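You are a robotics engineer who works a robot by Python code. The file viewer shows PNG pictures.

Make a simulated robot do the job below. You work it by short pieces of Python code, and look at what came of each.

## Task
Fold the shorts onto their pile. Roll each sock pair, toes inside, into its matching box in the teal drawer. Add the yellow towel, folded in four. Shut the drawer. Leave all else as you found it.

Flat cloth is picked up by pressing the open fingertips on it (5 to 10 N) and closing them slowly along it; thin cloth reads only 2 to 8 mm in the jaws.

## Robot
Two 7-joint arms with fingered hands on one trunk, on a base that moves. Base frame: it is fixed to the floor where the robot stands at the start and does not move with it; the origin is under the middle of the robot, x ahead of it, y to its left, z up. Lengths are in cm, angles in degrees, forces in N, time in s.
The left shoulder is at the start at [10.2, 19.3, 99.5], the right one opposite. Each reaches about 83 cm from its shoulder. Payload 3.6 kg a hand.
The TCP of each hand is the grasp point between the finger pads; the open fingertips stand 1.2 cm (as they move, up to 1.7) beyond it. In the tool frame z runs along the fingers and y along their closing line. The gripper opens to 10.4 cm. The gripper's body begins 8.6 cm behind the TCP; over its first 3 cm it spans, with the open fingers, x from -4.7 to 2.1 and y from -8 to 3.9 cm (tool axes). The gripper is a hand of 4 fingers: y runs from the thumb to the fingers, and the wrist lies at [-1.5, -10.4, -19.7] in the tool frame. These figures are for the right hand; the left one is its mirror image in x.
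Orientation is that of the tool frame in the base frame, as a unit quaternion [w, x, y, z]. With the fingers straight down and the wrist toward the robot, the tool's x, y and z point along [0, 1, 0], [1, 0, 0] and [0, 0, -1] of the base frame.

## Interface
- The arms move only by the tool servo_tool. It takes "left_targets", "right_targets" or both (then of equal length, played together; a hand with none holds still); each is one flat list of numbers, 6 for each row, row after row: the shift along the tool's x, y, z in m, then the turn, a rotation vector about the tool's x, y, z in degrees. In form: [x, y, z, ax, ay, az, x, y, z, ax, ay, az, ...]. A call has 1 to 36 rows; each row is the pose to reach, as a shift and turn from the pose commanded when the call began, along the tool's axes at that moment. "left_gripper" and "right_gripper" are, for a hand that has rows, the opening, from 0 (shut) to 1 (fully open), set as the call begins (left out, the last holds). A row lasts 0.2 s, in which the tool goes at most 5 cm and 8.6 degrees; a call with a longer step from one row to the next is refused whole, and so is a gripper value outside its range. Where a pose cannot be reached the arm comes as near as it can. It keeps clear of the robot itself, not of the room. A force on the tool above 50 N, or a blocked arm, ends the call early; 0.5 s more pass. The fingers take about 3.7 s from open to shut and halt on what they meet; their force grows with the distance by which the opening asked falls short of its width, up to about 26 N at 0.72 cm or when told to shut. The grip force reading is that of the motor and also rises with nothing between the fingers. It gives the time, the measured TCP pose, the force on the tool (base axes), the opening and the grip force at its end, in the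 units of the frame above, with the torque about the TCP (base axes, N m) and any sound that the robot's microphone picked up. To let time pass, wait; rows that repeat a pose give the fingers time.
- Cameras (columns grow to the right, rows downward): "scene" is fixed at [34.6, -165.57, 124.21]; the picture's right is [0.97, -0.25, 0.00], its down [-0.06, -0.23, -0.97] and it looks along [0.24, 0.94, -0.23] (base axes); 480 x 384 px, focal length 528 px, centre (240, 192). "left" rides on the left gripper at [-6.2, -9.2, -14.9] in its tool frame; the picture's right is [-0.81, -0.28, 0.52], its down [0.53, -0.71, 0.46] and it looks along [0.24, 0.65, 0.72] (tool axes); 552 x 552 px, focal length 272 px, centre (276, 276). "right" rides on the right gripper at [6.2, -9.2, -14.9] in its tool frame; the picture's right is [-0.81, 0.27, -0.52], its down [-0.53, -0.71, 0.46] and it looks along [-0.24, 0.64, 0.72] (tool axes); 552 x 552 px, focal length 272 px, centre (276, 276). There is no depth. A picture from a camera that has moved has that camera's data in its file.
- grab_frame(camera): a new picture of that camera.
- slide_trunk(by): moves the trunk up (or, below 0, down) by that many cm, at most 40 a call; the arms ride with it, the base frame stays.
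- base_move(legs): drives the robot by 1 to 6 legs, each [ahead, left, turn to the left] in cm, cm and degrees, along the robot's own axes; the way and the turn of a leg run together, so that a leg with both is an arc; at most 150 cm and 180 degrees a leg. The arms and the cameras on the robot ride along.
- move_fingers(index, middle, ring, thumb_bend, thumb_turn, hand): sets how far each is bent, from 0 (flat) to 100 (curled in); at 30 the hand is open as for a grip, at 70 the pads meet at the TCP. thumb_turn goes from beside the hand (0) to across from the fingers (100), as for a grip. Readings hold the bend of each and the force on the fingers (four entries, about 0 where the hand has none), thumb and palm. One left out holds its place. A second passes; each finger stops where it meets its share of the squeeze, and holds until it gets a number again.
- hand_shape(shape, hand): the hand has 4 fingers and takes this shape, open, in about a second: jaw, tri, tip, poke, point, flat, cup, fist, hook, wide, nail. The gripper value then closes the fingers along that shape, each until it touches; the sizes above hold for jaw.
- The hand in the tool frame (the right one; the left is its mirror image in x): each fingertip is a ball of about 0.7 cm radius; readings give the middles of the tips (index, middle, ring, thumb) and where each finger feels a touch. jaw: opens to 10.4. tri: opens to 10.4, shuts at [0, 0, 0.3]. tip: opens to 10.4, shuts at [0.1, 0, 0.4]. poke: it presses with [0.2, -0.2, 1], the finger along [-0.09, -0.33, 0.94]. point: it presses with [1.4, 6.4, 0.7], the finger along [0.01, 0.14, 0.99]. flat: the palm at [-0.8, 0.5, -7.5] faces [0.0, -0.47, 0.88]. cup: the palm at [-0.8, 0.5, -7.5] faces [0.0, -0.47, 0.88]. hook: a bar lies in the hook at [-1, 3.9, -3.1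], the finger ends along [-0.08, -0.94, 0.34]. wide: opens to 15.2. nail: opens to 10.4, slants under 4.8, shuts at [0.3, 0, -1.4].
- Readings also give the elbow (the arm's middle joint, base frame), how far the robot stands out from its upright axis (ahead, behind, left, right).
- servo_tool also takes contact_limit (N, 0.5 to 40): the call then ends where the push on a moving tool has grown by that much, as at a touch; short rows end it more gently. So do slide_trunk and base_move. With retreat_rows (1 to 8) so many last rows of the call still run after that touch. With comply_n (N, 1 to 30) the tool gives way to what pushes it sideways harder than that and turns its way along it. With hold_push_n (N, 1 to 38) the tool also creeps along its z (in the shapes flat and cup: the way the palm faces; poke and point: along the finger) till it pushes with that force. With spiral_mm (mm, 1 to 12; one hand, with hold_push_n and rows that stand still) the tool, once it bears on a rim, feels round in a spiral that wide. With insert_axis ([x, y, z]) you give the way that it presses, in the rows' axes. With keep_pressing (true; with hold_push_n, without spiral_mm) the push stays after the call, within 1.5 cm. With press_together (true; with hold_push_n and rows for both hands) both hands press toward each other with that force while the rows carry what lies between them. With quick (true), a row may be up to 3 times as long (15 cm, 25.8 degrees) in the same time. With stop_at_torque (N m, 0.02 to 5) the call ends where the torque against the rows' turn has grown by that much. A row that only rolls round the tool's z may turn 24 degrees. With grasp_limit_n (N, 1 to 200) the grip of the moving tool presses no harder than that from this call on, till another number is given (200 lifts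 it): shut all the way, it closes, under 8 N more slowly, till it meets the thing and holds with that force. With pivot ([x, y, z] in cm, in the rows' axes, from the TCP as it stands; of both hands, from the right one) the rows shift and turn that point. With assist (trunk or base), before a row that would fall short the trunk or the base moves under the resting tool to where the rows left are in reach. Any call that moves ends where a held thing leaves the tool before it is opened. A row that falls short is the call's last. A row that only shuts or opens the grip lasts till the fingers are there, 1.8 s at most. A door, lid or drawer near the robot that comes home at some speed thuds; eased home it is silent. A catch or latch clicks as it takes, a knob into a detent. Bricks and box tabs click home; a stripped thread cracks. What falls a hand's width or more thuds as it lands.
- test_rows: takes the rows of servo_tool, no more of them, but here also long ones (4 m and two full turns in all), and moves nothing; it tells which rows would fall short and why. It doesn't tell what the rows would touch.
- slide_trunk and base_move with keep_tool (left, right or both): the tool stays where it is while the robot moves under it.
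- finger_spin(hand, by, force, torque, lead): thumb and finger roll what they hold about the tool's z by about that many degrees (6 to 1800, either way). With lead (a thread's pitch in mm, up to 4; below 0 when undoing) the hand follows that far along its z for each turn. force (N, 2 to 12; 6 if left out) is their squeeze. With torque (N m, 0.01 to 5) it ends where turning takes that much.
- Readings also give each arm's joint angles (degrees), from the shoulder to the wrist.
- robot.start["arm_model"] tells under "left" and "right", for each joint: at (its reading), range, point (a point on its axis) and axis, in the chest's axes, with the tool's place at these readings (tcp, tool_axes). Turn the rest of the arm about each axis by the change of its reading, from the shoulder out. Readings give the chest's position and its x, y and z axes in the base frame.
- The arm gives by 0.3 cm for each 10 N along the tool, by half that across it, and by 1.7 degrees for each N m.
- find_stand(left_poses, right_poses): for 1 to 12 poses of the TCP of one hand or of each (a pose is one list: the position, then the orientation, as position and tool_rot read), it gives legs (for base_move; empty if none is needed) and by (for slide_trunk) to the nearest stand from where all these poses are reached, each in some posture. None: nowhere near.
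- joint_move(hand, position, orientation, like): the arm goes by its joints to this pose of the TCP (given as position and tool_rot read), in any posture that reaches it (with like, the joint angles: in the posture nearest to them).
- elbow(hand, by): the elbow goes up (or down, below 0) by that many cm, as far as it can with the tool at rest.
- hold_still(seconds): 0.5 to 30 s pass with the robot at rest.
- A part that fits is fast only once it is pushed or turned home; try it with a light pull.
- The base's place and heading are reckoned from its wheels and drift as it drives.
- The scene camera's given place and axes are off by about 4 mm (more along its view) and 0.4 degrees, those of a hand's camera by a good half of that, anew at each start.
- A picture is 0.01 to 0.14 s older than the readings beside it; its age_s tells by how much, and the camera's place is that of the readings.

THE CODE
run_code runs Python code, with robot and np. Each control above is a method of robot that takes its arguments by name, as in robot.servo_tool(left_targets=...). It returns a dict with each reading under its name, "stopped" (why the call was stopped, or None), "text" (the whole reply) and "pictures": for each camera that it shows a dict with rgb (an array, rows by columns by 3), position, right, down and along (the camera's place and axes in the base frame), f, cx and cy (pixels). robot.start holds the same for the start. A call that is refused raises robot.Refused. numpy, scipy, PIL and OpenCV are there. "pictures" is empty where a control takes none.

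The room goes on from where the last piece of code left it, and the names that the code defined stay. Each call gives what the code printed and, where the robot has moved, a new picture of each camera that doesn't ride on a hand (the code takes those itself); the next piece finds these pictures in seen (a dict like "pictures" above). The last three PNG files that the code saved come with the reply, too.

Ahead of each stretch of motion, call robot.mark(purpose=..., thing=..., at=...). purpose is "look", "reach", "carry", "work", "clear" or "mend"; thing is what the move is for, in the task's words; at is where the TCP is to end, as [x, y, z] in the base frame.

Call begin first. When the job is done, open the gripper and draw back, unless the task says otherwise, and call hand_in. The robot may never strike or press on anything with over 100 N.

Request:
begin()

```text
The code runs in /workdir/runs/start0.
time_s: 0.0
left_position: [53.36, 5.57, 88.66]
left_tool_rot: [0.0, 0.708, 0.706, 0.0]
left_force: [0.0, 0.0, 0.0]
left_moment: [0.0, 0.0, 0.0]
left_finger_gap: 10.37
left_grip_force: 0.1
left_shape: jaw
left_bend: [30.0, 30.0, 30.0, 30.0, 97.0]
left_finger forces: [0.0, 0.0, 0.0, 0.1, 0.0, 0.0]
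left_fingertips: [[-0.53, 5.9, 0.26], [1.16, 5.86, 0.42], [2.79, 5.96, 0.03], [0.05, -5.89, 0.23]]
left_joint angles: [129.5, 34.3, -74.1, 118.0, 61.7, -98.1, 77.3]
left_elbow: [37.6, 34.5, 100.9]
right_position: [47.08, -34.06, 87.29]
right_tool_rot: [-0.001, 0.706, 0.708, 0.0]
right_force: [0.0, 0.0, 0.0]
right_moment: [0.0, 0.0, 0.0]
right_finger_gap: 10.37
right_grip_force: 0.1
right_shape: jaw
right_bend: [30.0, 30.0, 30.0, 30.0, 97.0]
right_finger forces: [0.0, 0.0, 0.0, 0.0, 0.0, 0.1]
right_fingertips: [[0.63, 5.74, 0.27], [-1.08, 5.91, 0.44], [-2.82, 5.91, -0.04], [0.0, -5.93, 0.17]]
right_joint angles: [48.8, 111.9, -7.8, 127.2, 85.1, -50.0, 42.7]
right_elbow: [11.0, -48.4, 111.1]
trunk travel left (down, up): [-22.3, 31.3]
robot x, y, heading: [-0.02, -0.2, 0.3]
stands out: [61.0, 30.0, 41.0, 56.0]
chest position: [8.67, 0.0, 100.74]
chest axes: [[0.7859, 0.0, -0.6183], [0.0, 1.0, 0.0], [0.6183, 0.0, 0.7859]]
at 0 s; pictures: scene
```

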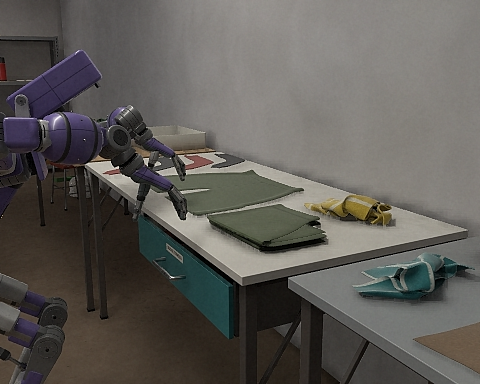

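```python
from PIL import Image
import json
print(robot.start.keys())
print(robot.start['arm_model'])
def save(p,name,scale=1):
    im=Image.fromarray(p['rgb'].astype(np.uint8))
    if scale!=1: im=im.resize((int(im.width*scale),int(im.height*scale)),Image.LANCZOS)
    im.save(name)
P={}
for c in ['scene','left','right']:
    r=robot.grab_frame(camera=c)
    p=r['pictures'][c]; P[c]=p
    print(c,{k:v for k,v in p.items() if k!='rgb'})
save(P['scene'],'scene.png',3); save(P['left'],'l.png',2); save(P['right'],'r.png',2)
```

```text
dict_keys(['stopped', 'text', 'time_s', 'left_position', 'left_tool_rot', 'left_force', 'left_moment', 'left_finger_gap', 'left_grip_force', 'left_shape', 'left_bend', 'left_finger forces', 'left_fingertips', 'left_joint angles', 'left_elbow', 'right_position', 'right_tool_rot', 'right_force', 'right_moment', 'right_finger_gap', 'right_grip_force', 'right_shape', 'right_bend', 'right_finger forces', 'right_fingertips', 'right_joint angles', 'right_elbow', 'trunk travel left (down, up)', 'robot x, y, heading', 'stands out', 'chest position', 'chest axes', 'pictures', 'arm_model'])
{'left': {'at': [129.52, 34.34, -74.13, 117.96, 61.67, -98.11, 77.31], 'range': [[-66.0, 170.0], [-23.0, 147.0], [-147.0, 147.0], [2.0, 144.0], [-164.0, 164.0], [-115.0, 115.0], [-172.0, 172.0]], 'point': [[2.0, 12.46, 0.0], [2.0, 19.26, 0.0], [7.96, 24.54, 4.92], [22.59, 34.55, 18.01], [23.8, 26.01, 22.39], [22.18, 7.09, 27.18], [27.5, 7.08, 25.78]], 'axis': [[0.0, -1.0, 0.0], [-0.6363, 0.0, 0.7714], [-0.637, -0.5641, -0.5254], [0.7311, -0.2258, -0.6439], [0.0827, 0.966, -0.245], [-0.2493, -0.218, -0.9436], [-0.9669, 0.0014, 0.2552]], 'slides': [False, False, False, False, False, False, False], 'tcp': [42.59, 5.57, 18.15], 'tool_axes': [[0.0018, 1.0, 0.0013], [0.7857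, -0.0022, 0.6186], [0.6186, -0.0001, -0.7857]]}, 'right': {'at': [48.79, 111.91, -7.79, 127.21, 85.06, -49.98, 42.71], 'range': [[-66.0, 170.0], [-23.0, 147.0], [-147.0, 147.0], [2.0, 144.0], [-164.0, 164.0], [-115.0, 115.0], [-172.0, 172.0]], 'point': [[2.0, -12.46, 0.0], [2.0, -19.26, 0.0], [-0.63, -27.95, 2.3], [-4.58, -48.35, 9.6], [3.14, -45.8, 14.83], [18.12, -35.6, 22.25], [23.43, -35.59, 20.84]], 'axis': [[0.0, -1.0, 0.0], [-0.6588, 0.0, -0.7523], [-0.2808, -0.9277, 0.2459], [-0.6021, 0.3698, 0.7076], [0.765, 0.5207, 0.3789], [0.1756, -0.7348, 0.6552], [0.9664, 0.0019, -0.2569]], 'slides': [False, False, False, False, False, False, False], 'tcp': [38.51, -34.06, 13.18], 'tool_axes': [[-0.0019, 1.0, 0.0004], [0.7868, 0.0012, 0.6173], [0.6173, 0.0015, -0.7868]]}}
scene {'position': array([  34.6 , -165.57,  124.21]), 'right': array([ 0.968 , -0.2511,  0.    ]), 'down': array([-0.0584, -0.2251, -0.9726]), 'along': array([ 0.2442,  0.9414, -0.2326]), 'f': 527.5, 'cx': 240.0, 'cy': 192.0, 'age_s': 0.015}
left {'position': array([ 44.07,  -0.65, 103.57]), 'right': array([-0.2769, -0.8092, -0.5181]), 'down': array([-0.7121,  0.5348, -0.4548]), 'along': array([ 0.6451,  0.2431, -0.7244]), 'f': 271.7, 'cx': 276.0, 'cy': 276.0, 'age_s': 0.015}
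right {'position': array([ 37.92, -28.02, 102.14]), 'right': array([ 0.2771, -0.8113,  0.5147]), 'down': array([-0.7134, -0.5325, -0.4554]), 'along': array([ 0.6436, -0.241 , -0.7264]), 'f': 271.7, 'cx': 276.0, 'cy': 276.0, 'age_s': 0.022}
at 0 s; pictures: scene.png, l.png, r.png
```

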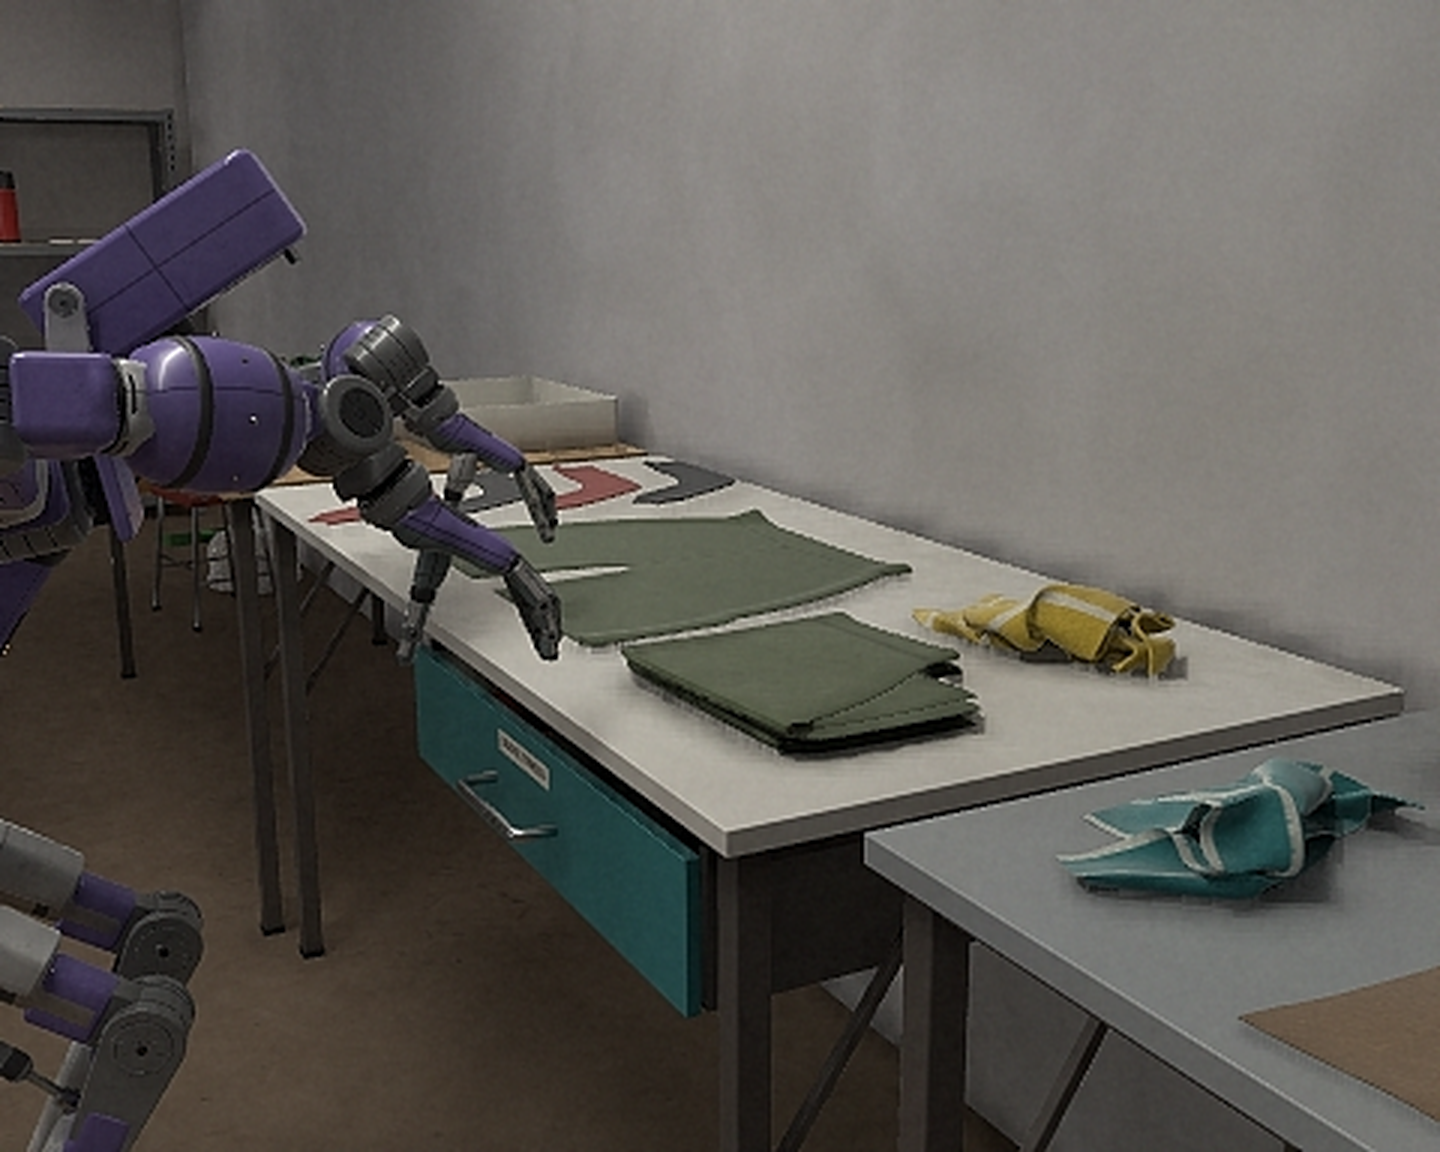

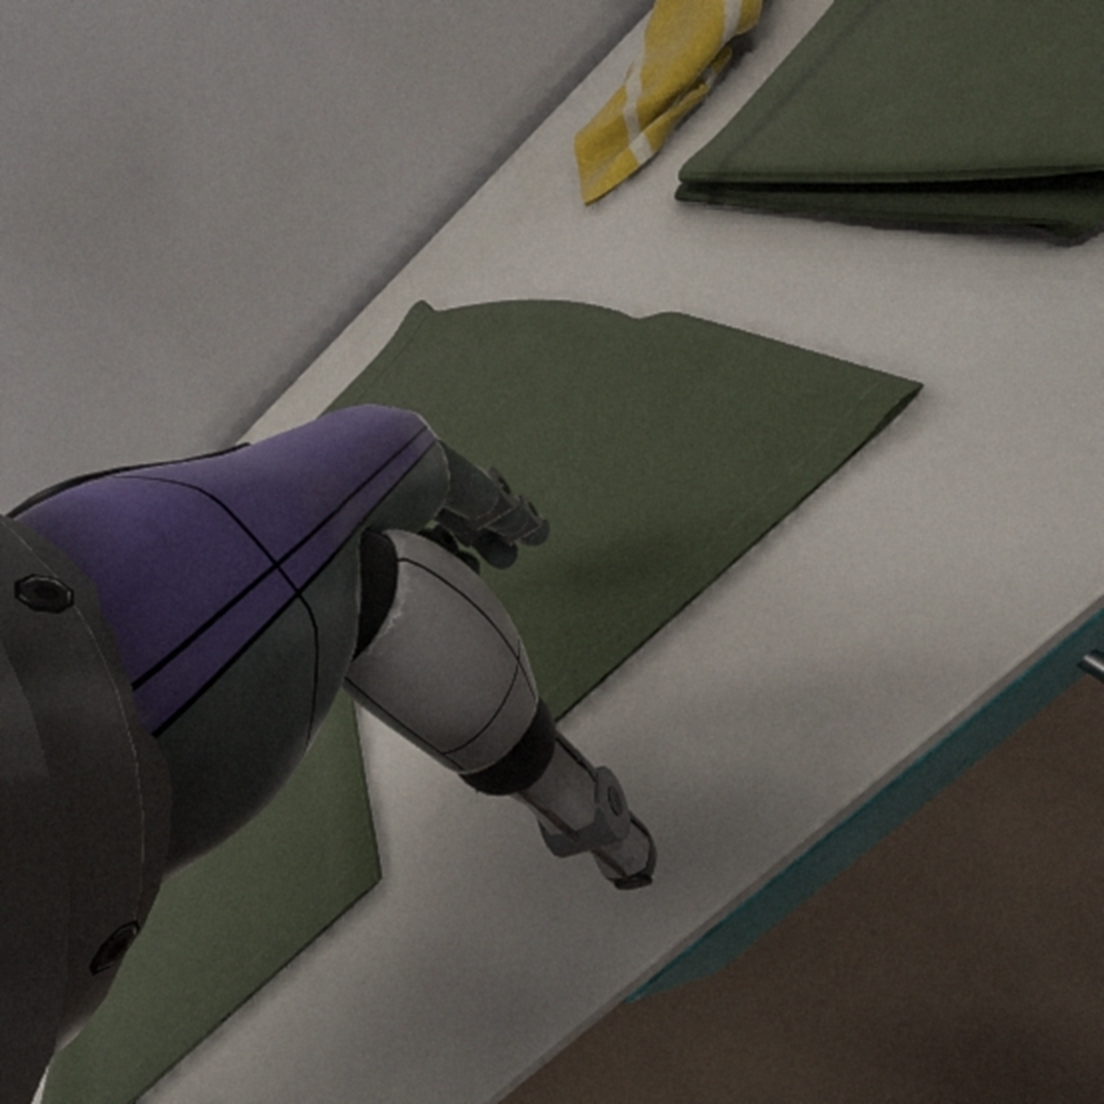

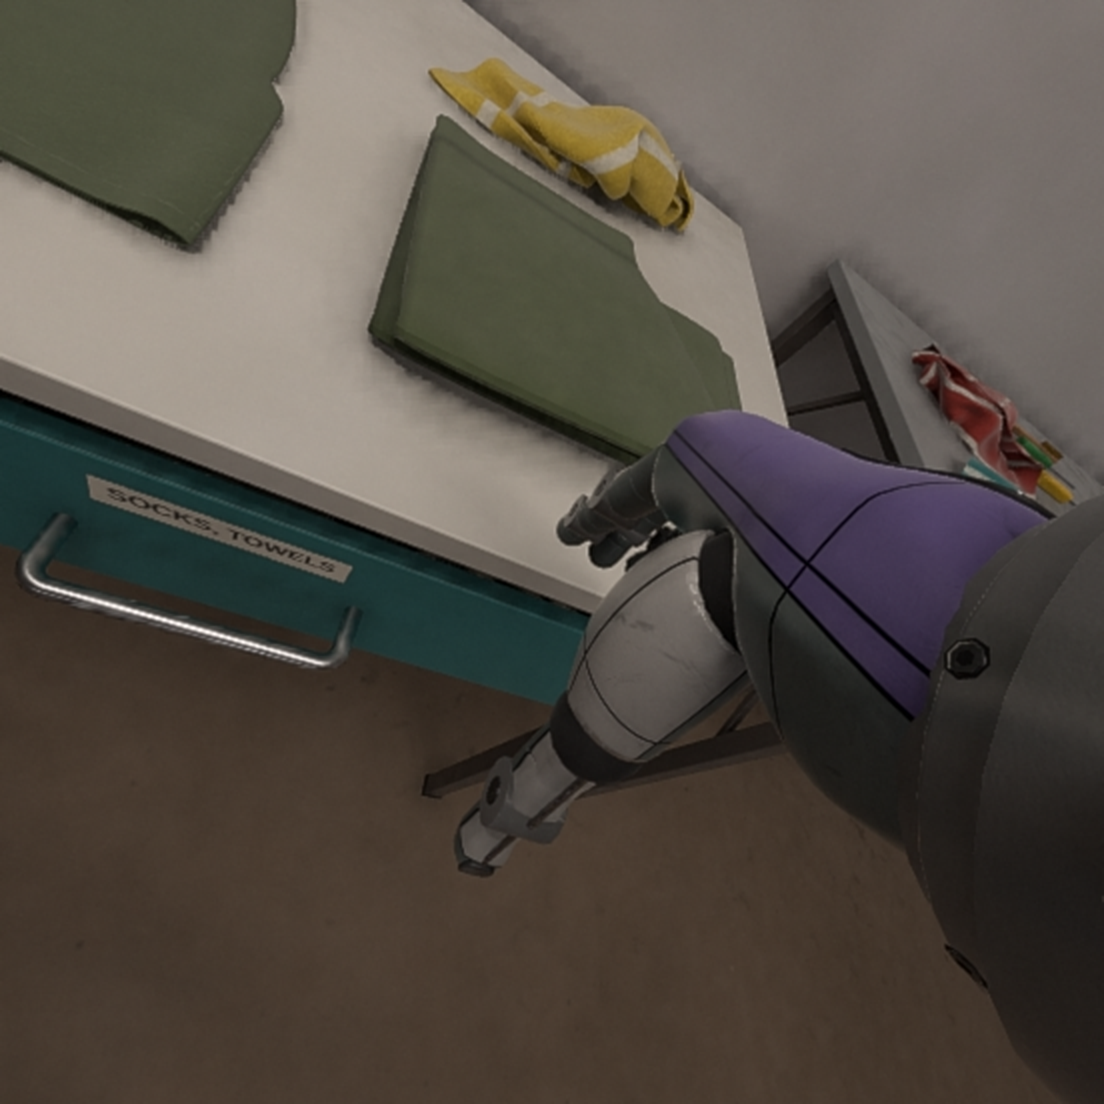

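```python
import cv2
from scipy.spatial.transform import Rotation as Rot
def ray(p,u,v):
    d=np.array(p['along'])+(u-p['cx'])/p['f']*np.array(p['right'])+(v-p['cy'])/p['f']*np.array(p['down'])
    return np.array(p['position'],float),d/np.linalg.norm(d)
def tri(obs):
    A=np.zeros((3,3));b=np.zeros(3);rs=[]
    for p,u,v in obs:
        o,d=ray(p,u,v);M=np.eye(3)-np.outer(d,d);A+=M;b+=M@o;rs.append((o,M))
    x=np.linalg.solve(A,b)
    return x.round(2),[round(float(np.linalg.norm(M@(x-o))),2) for o,M in rs]
def onz(p,u,v,z):
    o,d=ray(p,u,v);return o+d*(z-o[2])/d[2]
def proj(p,X):
    X=np.asarray(X,float)-np.array(p['position'])
    z=X@np.array(p['along'])
    return np.stack([p['cx']+p['f']*(X@np.array(p['right']))/z,p['cy']+p['f']*(X@np.array(p['down']))/z],-1),z
print(tri([(P['left'],922/2,384/2),(P['right'],195/2,245/2)]))
print(tri([(P['left'],588/2,204/2),(P['right'],430/2,71/2),(P['scene'],912/3,612/3)]))
print(tri([(P['left'],638/2,318/2),(P['right'],274/2,84/2)]))
print(tri([(P['left'],680/2,175/2),(P['right'],441/2,116/2),(P['scene'],838/3,613/3)]))
print('table corner',tri([(P['right'],742/2,226/2),(P['scene'],1403/3,690/3)]))
print('handle',tri([(P['right'],62/2,522/2),(P['scene'],492/3,777/3)]),tri([(P['right'],353/2,612/2),(P['scene'],552/3,831/3)]))
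print('handle',tri([(P['right'],28/2,577/2),(P['scene'],461/3,784/3)]),tri([(P['right'],335/2,660/2),(P['scene'],516/3,835/3)]))
```

```text
(array([ 60.75, -12.28,  80.67]), [0.11, 0.11])
(array([97.3 , -8.05, 80.38]), [0.23, 0.35, 0.46])
(array([78.5 , -5.02, 80.42]), [0.0, 0.0])
(array([ 86.94, -13.29,  82.2 ]), [0.18, 0.27, 0.37])
table corner (array([132.05, -44.62,  79.76]), [0.36, 0.36])
handle (array([ 50.65, -12.35,  66.85]), [0.36, 0.36]) (array([ 54.4 , -28.14,  66.95]), [0.37, 0.37])
handle (array([ 47.38, -13.35,  66.72]), [0.32, 0.32]) (array([ 50.95, -28.81,  67.15]), [0.34, 0.34])
at 0 s; pictures: none, as the robot has not moved
```

```python
ZT=80.0
def topmap(p,z=ZT,x0=20,x1=140,y0=-80,y1=110,s=6,grid=10,name=None,T=None,gain=1.0):
    # picture: up = +x, left = +y ; T: optional 2D transform (fn) from map coords to base coords
    H=int((x1-x0)*s);W=int((y1-y0)*s)
    xs=x1-(np.arange(H)+.5)/s; ys=y1-(np.arange(W)+.5)/s
    X,Y=np.meshgrid(xs,ys,indexing='ij')
    pts=np.stack([X,Y,np.full_like(X,z)],-1)
    if T is not None: pts=T(pts)
    uv,d=proj(p,pts)
    uv[d<=0]=-1e4
    im=cv2.remap(p['rgb'].astype(np.uint8),(uv[...,0]-.5).astype(np.float32),(uv[...,1]-.5).astype(np.float32),cv2.INTER_CUBIC)
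    im=np.clip(im.astype(float)*gain,0,255).astype(np.uint8)
    im=np.ascontiguousarray(im)
    if grid:
        ov=im.copy()
        for x in range(int(np.ceil(x0/grid))*grid,int(x1)+1,grid):
            r=int((x1-x)*s);cv2.line(ov,(0,r),(W,r),(0,255,255),1)
        for y in range(int(np.ceil(y0/grid))*grid,int(y1)+1,grid):
            c=int((y1-y)*s);cv2.line(ov,(c,0),(c,H),(0,255,255),1)
        im=cv2.addWeighted(ov,.25,im,.75,0)
        for x in range(int(np.ceil(x0/grid))*grid,int(x1)+1,grid):
            r=int((x1-x)*s);cv2.putText(im,str(x),(2,r-2),cv2.FONT_HERSHEY_SIMPLEX,.45,(255,255,0),1)
        for y in range(int(np.ceil(y0/grid))*grid,int(y1)+1,grid):
            c=int((y1-y)*s);cv2.putText(im,str(y),(c+2,12),cv2.FONT_HERSHEY_SIMPLEX,.45,(255,255,0),1)
    if name: Image.fromarray(im).save(name)
    return im
for c in P: topmap(P[c],name='m_%s.png'%c,gain=1.3,s=7,y1=120)
```

```text
at 0 s; pictures: m_scene.png, m_left.png, m_right.png
```

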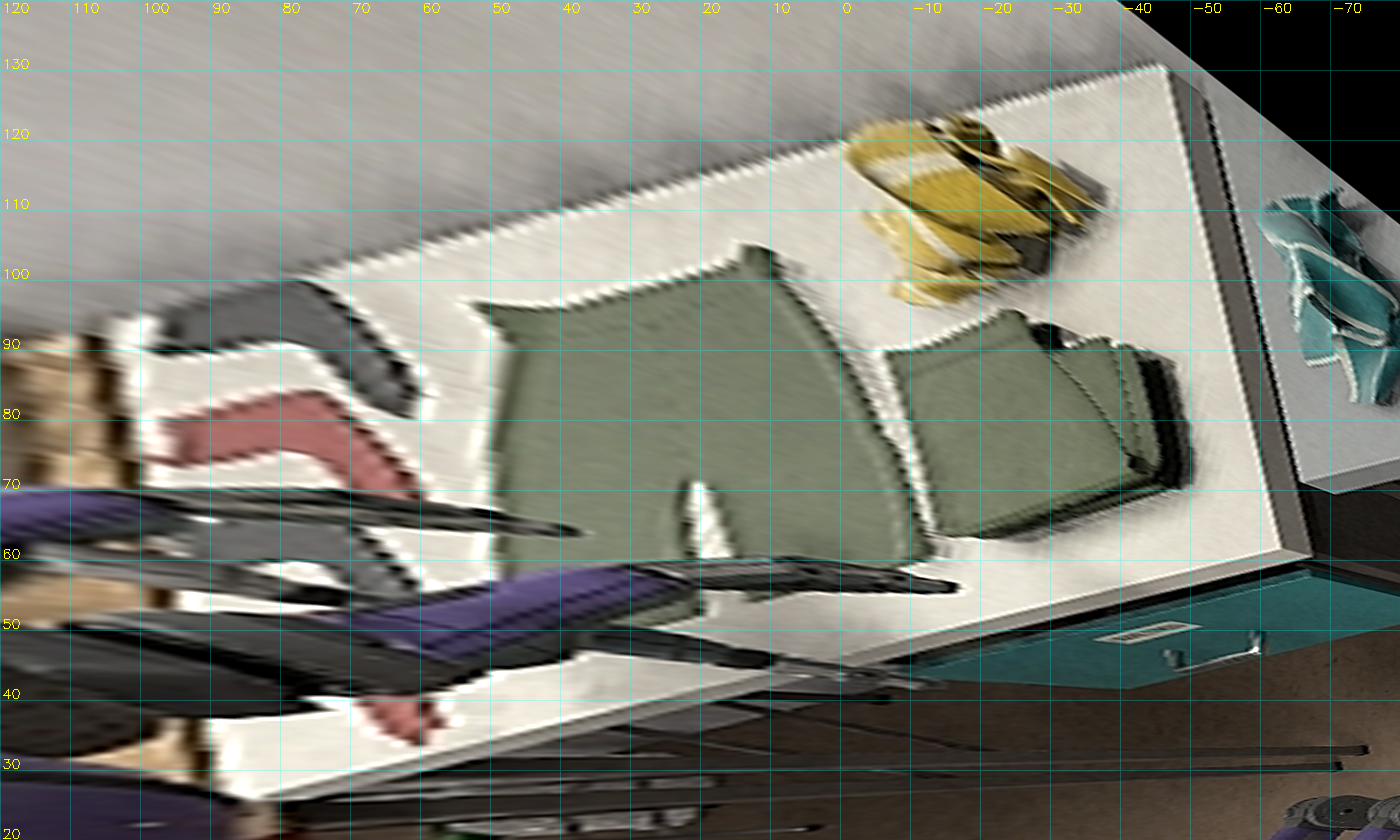

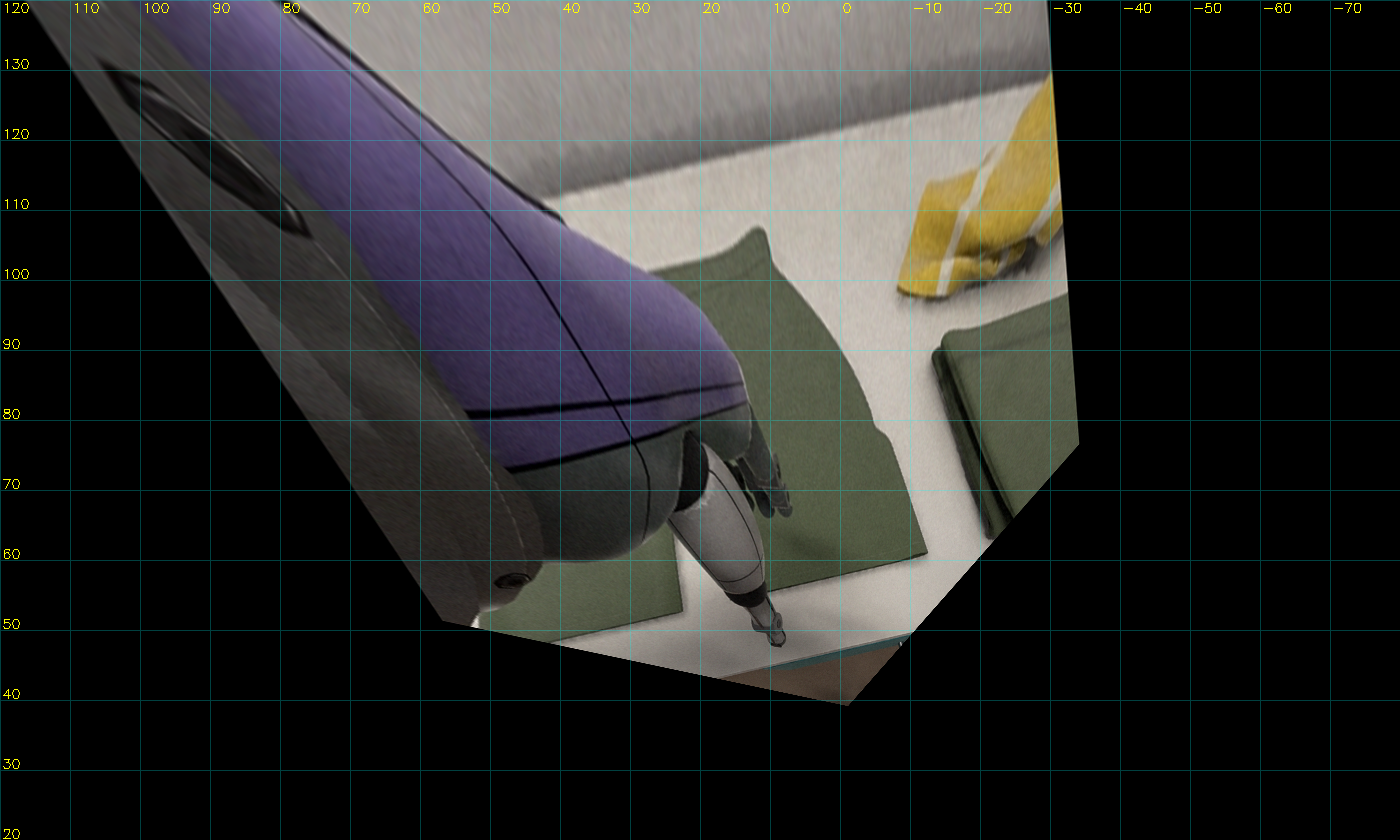

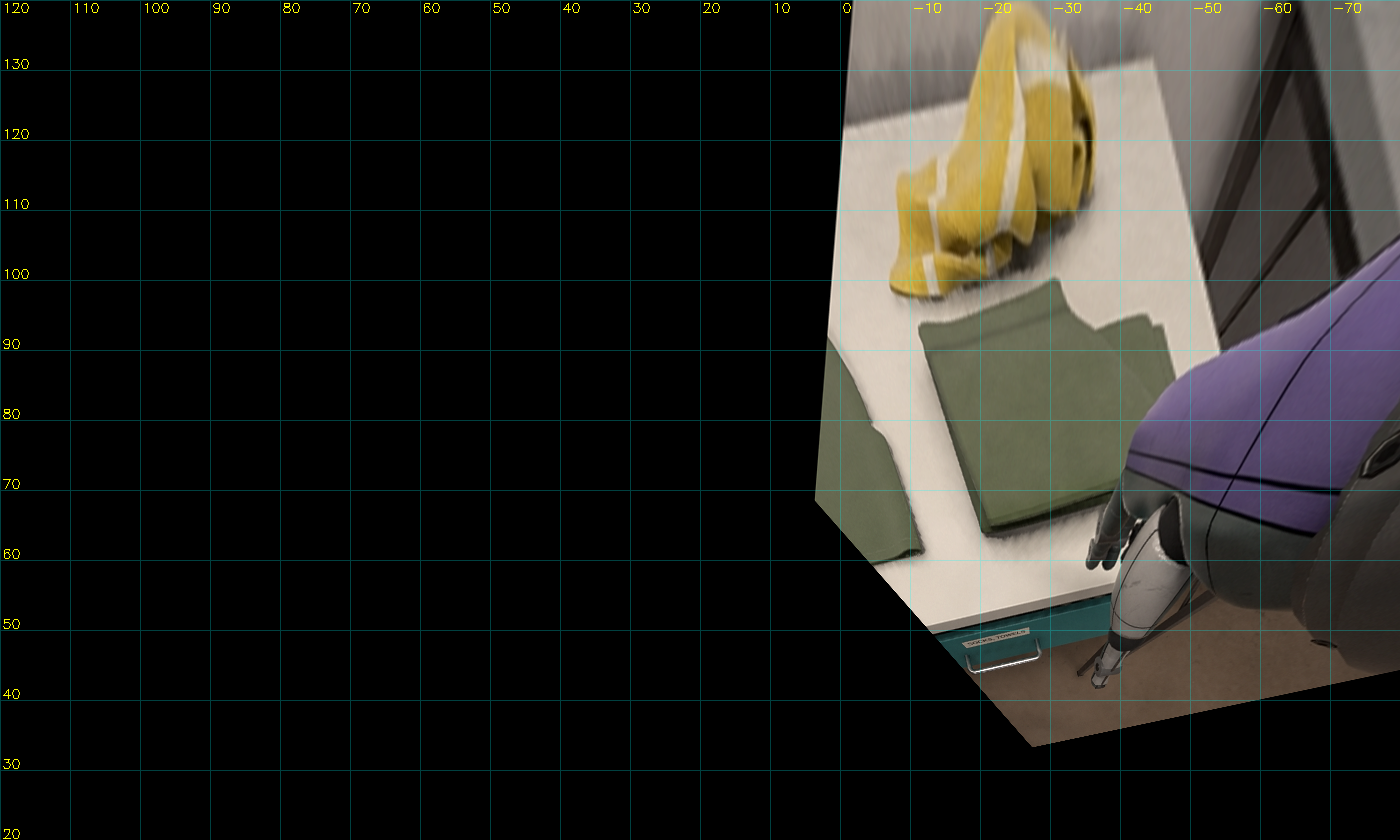

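```python
def ony(p,u,v,y):
    o,d=ray(p,u,v);return o+d*(y-o[1])/d[1]
S=P['scene']
for nm,(u,v) in dict(knee1=(203,930),knee2=(193,1020),head=(306,228),chestlow=(135,535)).items():
    print(nm,[ony(S,u/3,v/3,y).round(1) for y in (-10,0,10)])
# table edges from the hand cameras
Rr=P['right'];L=P['left']
a=onz(Rr,0/2,355/2,80);b=onz(Rr,604/2,597/2,80);print('front edge R',a,b,np.degrees(np.arctan2(b[0]-a[0],a[1]-b[1])))
c=onz(L,500/2,1100/2,80);d=onz(L,1103/2,598/2,80);print('front edge L',c,d,np.degrees(np.arctan2(d[0]-c[0],c[1]-d[1])))
print(np.degrees(np.arctan2(b[0]-c[0],c[1]-b[1])))
TH=np.radians(13.4)
RT=Rot.from_euler('z',TH).as_matrix()
def t2b(p): return np.asarray(p,float)@RT.T
def b2t(p): return np.asarray(p,float)@RT
for q in (a,b,c,d): print(b2t(q).round(1))
def tmap(p,name=None,z=ZT,u0=30,u1=125,v0=-85,v1=85,s=8,gain=1.3,grid=10):
    return topmap(p,z=z,x0=u0,x1=u1,y0=v0,y1=v1,s=s,name=name,T=t2b,gain=gain,grid=grid)
tmap(S,'m_scene.png',z=80.3);
A=tmap(L,z=80.3);B=tmap(Rr,z=80.3)
A[:,int((85+22)*8):]=B[:,int((85+22)*8):]
Image.fromarray(A).save('m_lr.png')
for pt in [(50.65,-12.35,66.85),(54.4,-28.14,66.95),(47.38,-13.35,66.72),(50.95,-28.81,67.15)]: print(b2t(pt).round(1))
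```

```text
knee1 [array([ 21. , -10. ,  52.2]), array([20.1,  0. , 47.6]), array([19.2, 10. , 43. ])]
knee2 [array([ 19.3, -10. ,  42.5]), array([18.3,  0. , 37.2]), array([17.3, 10. , 31.9])]
head [array([ 35.2, -10. , 121.5]), array([ 35.2,   0. , 121.3]), array([ 35.2,  10. , 121.1])]
chestlow [array([ 17.8, -10. ,  93.2]), array([16.8,  0. , 91.2]), array([15.7, 10. , 89.2])]
front edge R [ 50.59657804 -12.16902925  80.        ] [ 56.84456829 -39.25427815  80.        ] 12.989692412665008
front edge L [43.10242054 17.23044071 80.        ] [ 49.63289323 -10.3862379   80.        ] 13.304256854579924
13.673817736869838
[ 46.4 -23.6  80. ]
[ 46.2 -51.4  80. ]
[45.9  6.8 80. ]
[ 45.9 -21.6  80. ]
[ 46.4 -23.8  66.8]
[ 46.4 -40.   67. ]
[ 43.  -24.   66.7]
[ 42.9 -39.8  67.2]
at 0 s; pictures: m_scene.png, m_lr.png
```

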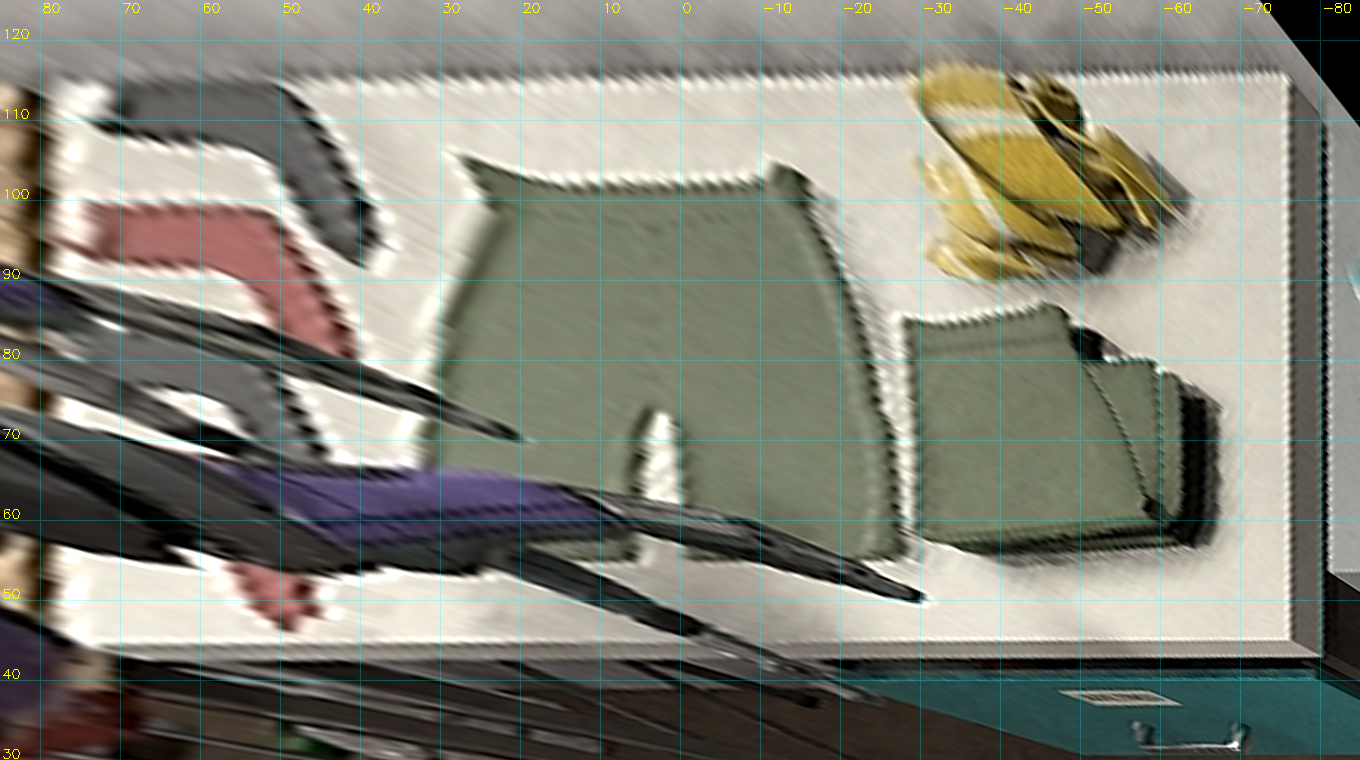

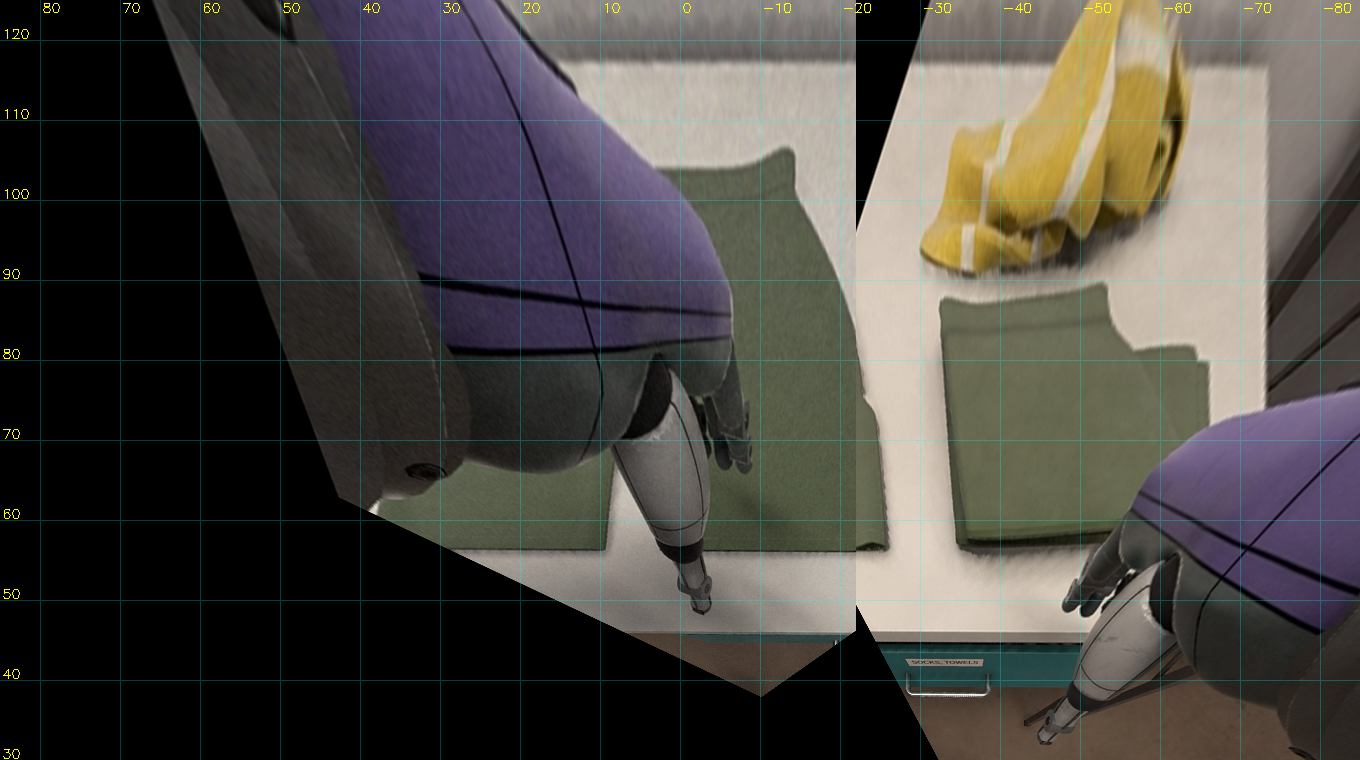

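```python
from scipy.optimize import least_squares
from scipy.spatial.transform import Slerp
AM=robot.start['arm_model']
ST=dict(robot.start)
def upd(r):
    global ST
    for k,v in r.items():
        if k not in('pictures',): ST[k]=v
    return r
def q2R(q): return Rot.from_quat([q[1],q[2],q[3],q[0]]).as_matrix()
def R2q(R):
    q=Rot.from_matrix(R).as_quat();return [float(q[3]),float(q[0]),float(q[1]),float(q[2])]
def rotm(a,t):
    K=np.array([[0,-a[2],a[1]],[a[2],0,-a[0]],[-a[1],a[0],0]]);return np.eye(3)+np.sin(t)*K+(1-np.cos(t))*K@K
_AM={h:dict(at=np.array(m['at']),pt=np.array(m['point']),ax=np.array(m['axis'])/np.linalg.norm(m['axis'],axis=1)[:,None],tcp=np.array(m['tcp']),R=np.array(m['tool_axes']).T,rg=np.array(m['range'])) for h,m in AM.items()}
def fk(h,q,full=False):
    m=_AM[h];R=np.eye(3);t=np.zeros(3);pts=[];axs=[]
    for i in range(7):
        pts.append(R@m['pt'][i]+t);axs.append(R@m['ax'][i])
        Ri=rotm(m['ax'][i],np.radians(q[i]-m['at'][i]));ti=m['pt'][i]-Ri@m['pt'][i]
        t=R@ti+t;R=R@Ri
    if full: return R@m['tcp']+t,R@m['R'],np.array(pts),np.array(axs)
    return R@m['tcp']+t,R@m['R']
def ik(h,p,R,q0,it=60,mar=3):
    q=np.array(q0,float);rg=_AM[h]['rg'];lo=rg[:,0]+mar;hi=rg[:,1]-mar;mid=(lo+hi)/2;hw=(hi-lo)/2
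    for k in range(it):
        pp,RR,pts,axs=fk(h,q,True)
        e=np.r_[p-pp,20*Rot.from_matrix(R@RR.T).as_rotvec()]
        J=np.vstack([np.cross(axs,pp-pts).T,20*axs.T])
        w=np.ones(7)
        for _ in range(2):
            Jw=J*w;Ji=Jw.T@np.linalg.inv(Jw@Jw.T+1.0*np.eye(6))
            g=-0.15*((q-mid)/hw)**5*(k<it-15)
            dq=w*(Ji@e+(np.eye(7)-Ji@Jw)@g)
            qn=q+np.degrees(dq);w=np.where((qn<lo)|(qn>hi),0.02,w)
        n=np.abs(dq).max()
        if n>.3:dq*=.3/n
        q=np.clip(q+np.degrees(dq),lo,hi)
    pp,RR,pts,axs=fk(h,q,True)
    return q,np.linalg.norm(p-pp),np.degrees(np.linalg.norm(Rot.from_matrix(R@RR.T).as_rotvec())),pts
RD=np.array([[0,1,0],[1,0,0],[0,0,-1.]]).T
def ori(yaw=0,pitch=0,roll=0):
    # table-frame orientation. yaw: tool y (thumb->fingers) turned left from +u; pitch>0: fingers point more along tool y (forward); roll about horizontal tool y (>0: tips point to the left of y)
    return Rot.from_euler('z',yaw,degrees=True).as_matrix()@Rot.from_euler('x',roll,degrees=True).as_matrix()@Rot.from_euler('y',-pitch,degrees=True).as_matrix()@RD
print(ori(0,30,0).round(2),ori(0,0,30).round(2))
CH0=(np.array(ST['chest position']),np.array(ST['chest axes']).T)
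def tochest(p,R,stand,ch=None):
    ch=ch or CH0
    Rz=Rot.from_euler('z',stand[2],degrees=True).as_matrix()
    pb=Rz.T@(np.array(p,float)-np.array([stand[0],stand[1],0]));Rb=Rz.T@R
    return ch[1].T@(pb-ch[0]),ch[1].T@Rb
def chk(h,poses,stand,q0=None,ch=None,verbose=True):
    q=ST[h+'_joint angles'] if q0 is None else q0
    ch=ch or CH0;worst=0
    Rz=Rot.from_euler('z',stand[2],degrees=True).as_matrix()
    for p,R in poses:
        pc,Rc=tochest(p,R,stand,ch);q,e,a,pts=ik(h,pc,Rc,q)
        W=(Rz@(ch[1]@pts.T+ch[0][:,None])).T+np.array([stand[0],stand[1],0])
        worst=max(worst,e+a/3)
        if verbose: print(h,np.round(p,0),'err %.1f %.1f'%(e,a),q.round(0),'elb',W[3].round(0),'wr',W[5].round(0))
    return worst
print(fk('left',ST['left_joint angles']))
for stand in [(20,6,0),(22,6,0)]:
    for h in ('left','right'):
        for yaw in (-45,0,45):
            print(stand,h,yaw,[round(chk(h,[([u,v,80.5],ori(yaw))],stand,verbose=False),1) for u,v in [(100,24),(100,6),(100,-12),(58,37),(58,6),(58,-25)]])
```

```text
[[ 0.    0.87  0.5 ]
 [ 1.    0.    0.  ]
 [ 0.    0.5  -0.87]] [[ 0.    1.    0.  ]
 [ 0.87  0.    0.5 ]
 [ 0.5   0.   -0.87]]
(array([42.56201838,  5.52057153, 18.12485853]), array([[ 3.40125630e-03,  7.85919905e-01,  6.18313882e-01],
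       [ 9.99994499e-01, -3.94613002e-03, -4.69459161e-04],
       [ 2.08864371e-03,  6.18311912e-01, -7.85925049e-01]]))
(20, 6, 0) left -45 [np.float64(3.5), np.float64(4.3), np.float64(10.8), np.float64(0.0), np.float64(1.6), np.float64(0.3)]
(20, 6, 0) left 0 [np.float64(0.0), np.float64(1.7), np.float64(17.4), np.float64(3.7), np.float64(0.8), np.float64(22.8)]
(20, 6, 0) left 45 [np.float64(1.5), np.float64(6.3), np.float64(24.0), np.float64(5.4), np.float64(0.0), np.float64(14.8)]
(20, 6, 0) right -45 [np.float64(49.1), np.float64(6.4), np.float64(1.5), np.float64(14.8), np.float64(0.0), np.float64(5.4)]
(20, 6, 0) right 0 [np.float64(32.9), np.float64(2.0), np.float64(0.0), np.float64(15.5), np.float64(15.0), np.float64(3.7)]
(20, 6, 0) right 45 [np.float64(12.2), np.float64(27.4), np.float64(3.7), np.float64(41.2), np.float64(1.6), np.float64(0.0)]
(22, 6, 0) left -45 [np.float64(1.7), np.float64(2.3), np.float64(9.6), np.float64(0.0), np.float64(3.3), np.float64(9.2)]
(22, 6, 0) left 0 [np.float64(0.0), np.float64(0.0), np.float64(16.2), np.float64(5.1), np.float64(2.1), np.float64(17.4)]
(22, 6, 0) left 45 [np.float64(0.0), np.float64(4.7), np.float64(22.8), np.float64(7.2), np.float64(0.0), np.float64(15.2)]
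(22, 6, 0) right -45 [np.float64(27.2), np.float64(5.0), np.float64(0.0), np.float64(15.2), np.float64(0.0), np.float64(7.2)]
(22, 6, 0) right 0 [np.float64(9.1), np.float64(0.0), np.float64(0.0), np.float64(36.7), np.float64(10.3), np.float64(5.1)]
(22, 6, 0) right 45 [np.float64(8.2), np.float64(2.5), np.float64(1.6), np.float64(42.4), np.float64(3.5), np.float64(0.0)]
at 0 s; pictures: none, as the robot has not moved
```

```python
def pose_b(p,R): return list(map(float,t2b(p)))+R2q(RT@R)
def fs(L=None,R=None):
    kw={}
    if L: kw['left_poses']=[pose_b(*x) for x in L]
    if R: kw['right_poses']=[pose_b(*x) for x in R]
    r=robot.find_stand(**kw);print(r['text'] if r else r);return r
r=fs(L=[([100,24,80.5],ori(0)),([100,-12,80.5],ori(0))])
print(r)
r=fs(L=[([100,24,80.5],ori(-45)),([100,6,95],ori(-45)),([100,-12,81],ori(-45))],R=[([58,37,80.5],ori(45)),([58,6,105],ori(45)),([58,-25,81],ori(45))])
r=fs(R=[([100,24,80.5],ori(45)),([100,6,95],ori(45)),([100,-12,81],ori(45))],L=[([58,37,80.5],ori(-45)),([58,6,105],ori(-45)),([58,-25,81],ori(-45))])
r=fs(L=[([100,24,80.5],ori(0))],R=[([58,37,80.5],ori(0))])
r=fs(R=[([100,24,80.5],ori(0))],L=[([58,37,80.5],ori(0))])
r=fs(L=[([100,24,130],ori(0))])
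r=fs(L=[([70,24,50],ori(0))])
```

```text
legs: [[30.0, 0.0, 0.0]]
by: -10.0
{'stopped': None, 'text': 'legs: [[30.0, 0.0, 0.0]]\nby: -10.0', 'legs': [[30.0, 0.0, 0.0]], 'by': -10.0, 'pictures': {}}
legs: [[30.0, 30.0, 0.0], [0.0, 0.0, -30.0]]
by: 20.0
legs: None
by: None
legs: [[30.0, 30.0, 0.0]]
by: 20.0
legs: [[22.5, 15.0, 0.0], [0.0, 0.0, 60.0]]
by: 0.0
legs: [[37.5, 22.5, 0.0]]
by: 20.0
legs: []
by: -10.0
at 0 s; pictures: scene
```

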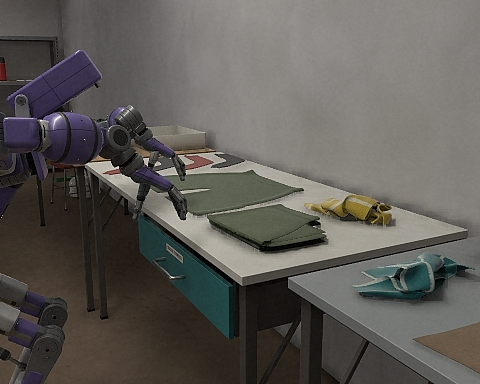

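```python
def cur(h):
    return b2t(ST[h+'_position']), RT.T@q2R(ST[h+'_tool_rot'])
def brief(r=None):
    r=r or ST
    s='t=%.1f stopped=%s'%(r.get('time_s',-1),r.get('stopped'))
    for h in ('left','right'):
        p,R=cur(h)
        s+='\n %s p=%s y=%s z=%s F=%s gap=%.2f grip=%.1f ff=%s q=%s'%(h[0],p.round(1),R[:,1].round(2),R[:,2].round(2),b2t(ST[h+'_force']).round(1),ST[h+'_finger_gap'],ST[h+'_grip_force'],ST[h+'_finger forces'],np.round(ST[h+'_joint angles']).astype(int))
    print(s)
def grab(*cs):
    out=[]
    for c in cs:
        P[c]=robot.grab_frame(camera=c)['pictures'][c];out.append(P[c])
    return out
robot.mark(purpose='reach',thing='shorts',at=[53.4,5.6,108.6])
r=upd(robot.slide_trunk(by=20));print(r['text'])
grab('left','right','scene')
save(P['left'],'l.png',1.5);save(P['right'],'r.png',1.5);save(P['scene'],'scene.png',2.5)
```

```text
time_s: 3.1
left_position: [53.34, 5.52, 108.57]
left_tool_rot: [0.0, 0.708, 0.706, -0.001]
left_force: [-0.1, -0.1, 0.0]
left_moment: [0.0, -0.02, 0.01]
left_finger_gap: 10.37
left_grip_force: 0.0
left_shape: jaw
left_bend: [30.0, 30.0, 30.0, 30.0, 97.0]
left_finger forces: [0.0, 0.1, 0.1, 0.1, 0.0, 0.0]
left_fingertips: [[-0.53, 5.9, 0.26], [1.16, 5.86, 0.42], [2.79, 5.96, 0.03], [0.05, -5.89, 0.23]]
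left_joint angles: [99.6, 24.2, -51.6, 109.4, 45.7, -110.3, 59.8]
left_elbow: [35.2, 30.0, 112.4]
right_position: [47.07, -34.08, 107.18]
right_tool_rot: [-0.001, 0.707, 0.707, -0.001]
right_force: [0.1, -0.1, -0.3]
right_moment: [0.01, -0.01, 0.01]
right_finger_gap: 10.37
right_grip_force: 0.0
right_shape: jaw
right_bend: [30.0, 30.0, 30.0, 30.0, 97.0]
right_finger forces: [0.0, 0.1, 0.0, 0.0, 0.0, 0.1]
right_fingertips: [[0.63, 5.74, 0.27], [-1.08, 5.91, 0.44], [-2.82, 5.91, -0.04], [0.0, -5.93, 0.17]]
right_joint angles: [18.5, 110.0, 11.0, 119.9, 85.1, -52.5, 41.3]
right_elbow: [10.9, -48.4, 129.8]
trunk travel left (down, up): [-42.3, 11.3]
robot x, y, heading: [-0.02, -0.2, 0.3]
stands out: [61.0, 26.0, 37.0, 56.0]
chest position: [4.74, -0.01, 119.95]
chest axes: [[0.8971, 0.0001, -0.4419], [0.0, 1.0, 0.0001], [0.4419, -0.0001, 0.8971]]
at 3 s; pictures: scene, l.png, r.png, scene.png
```

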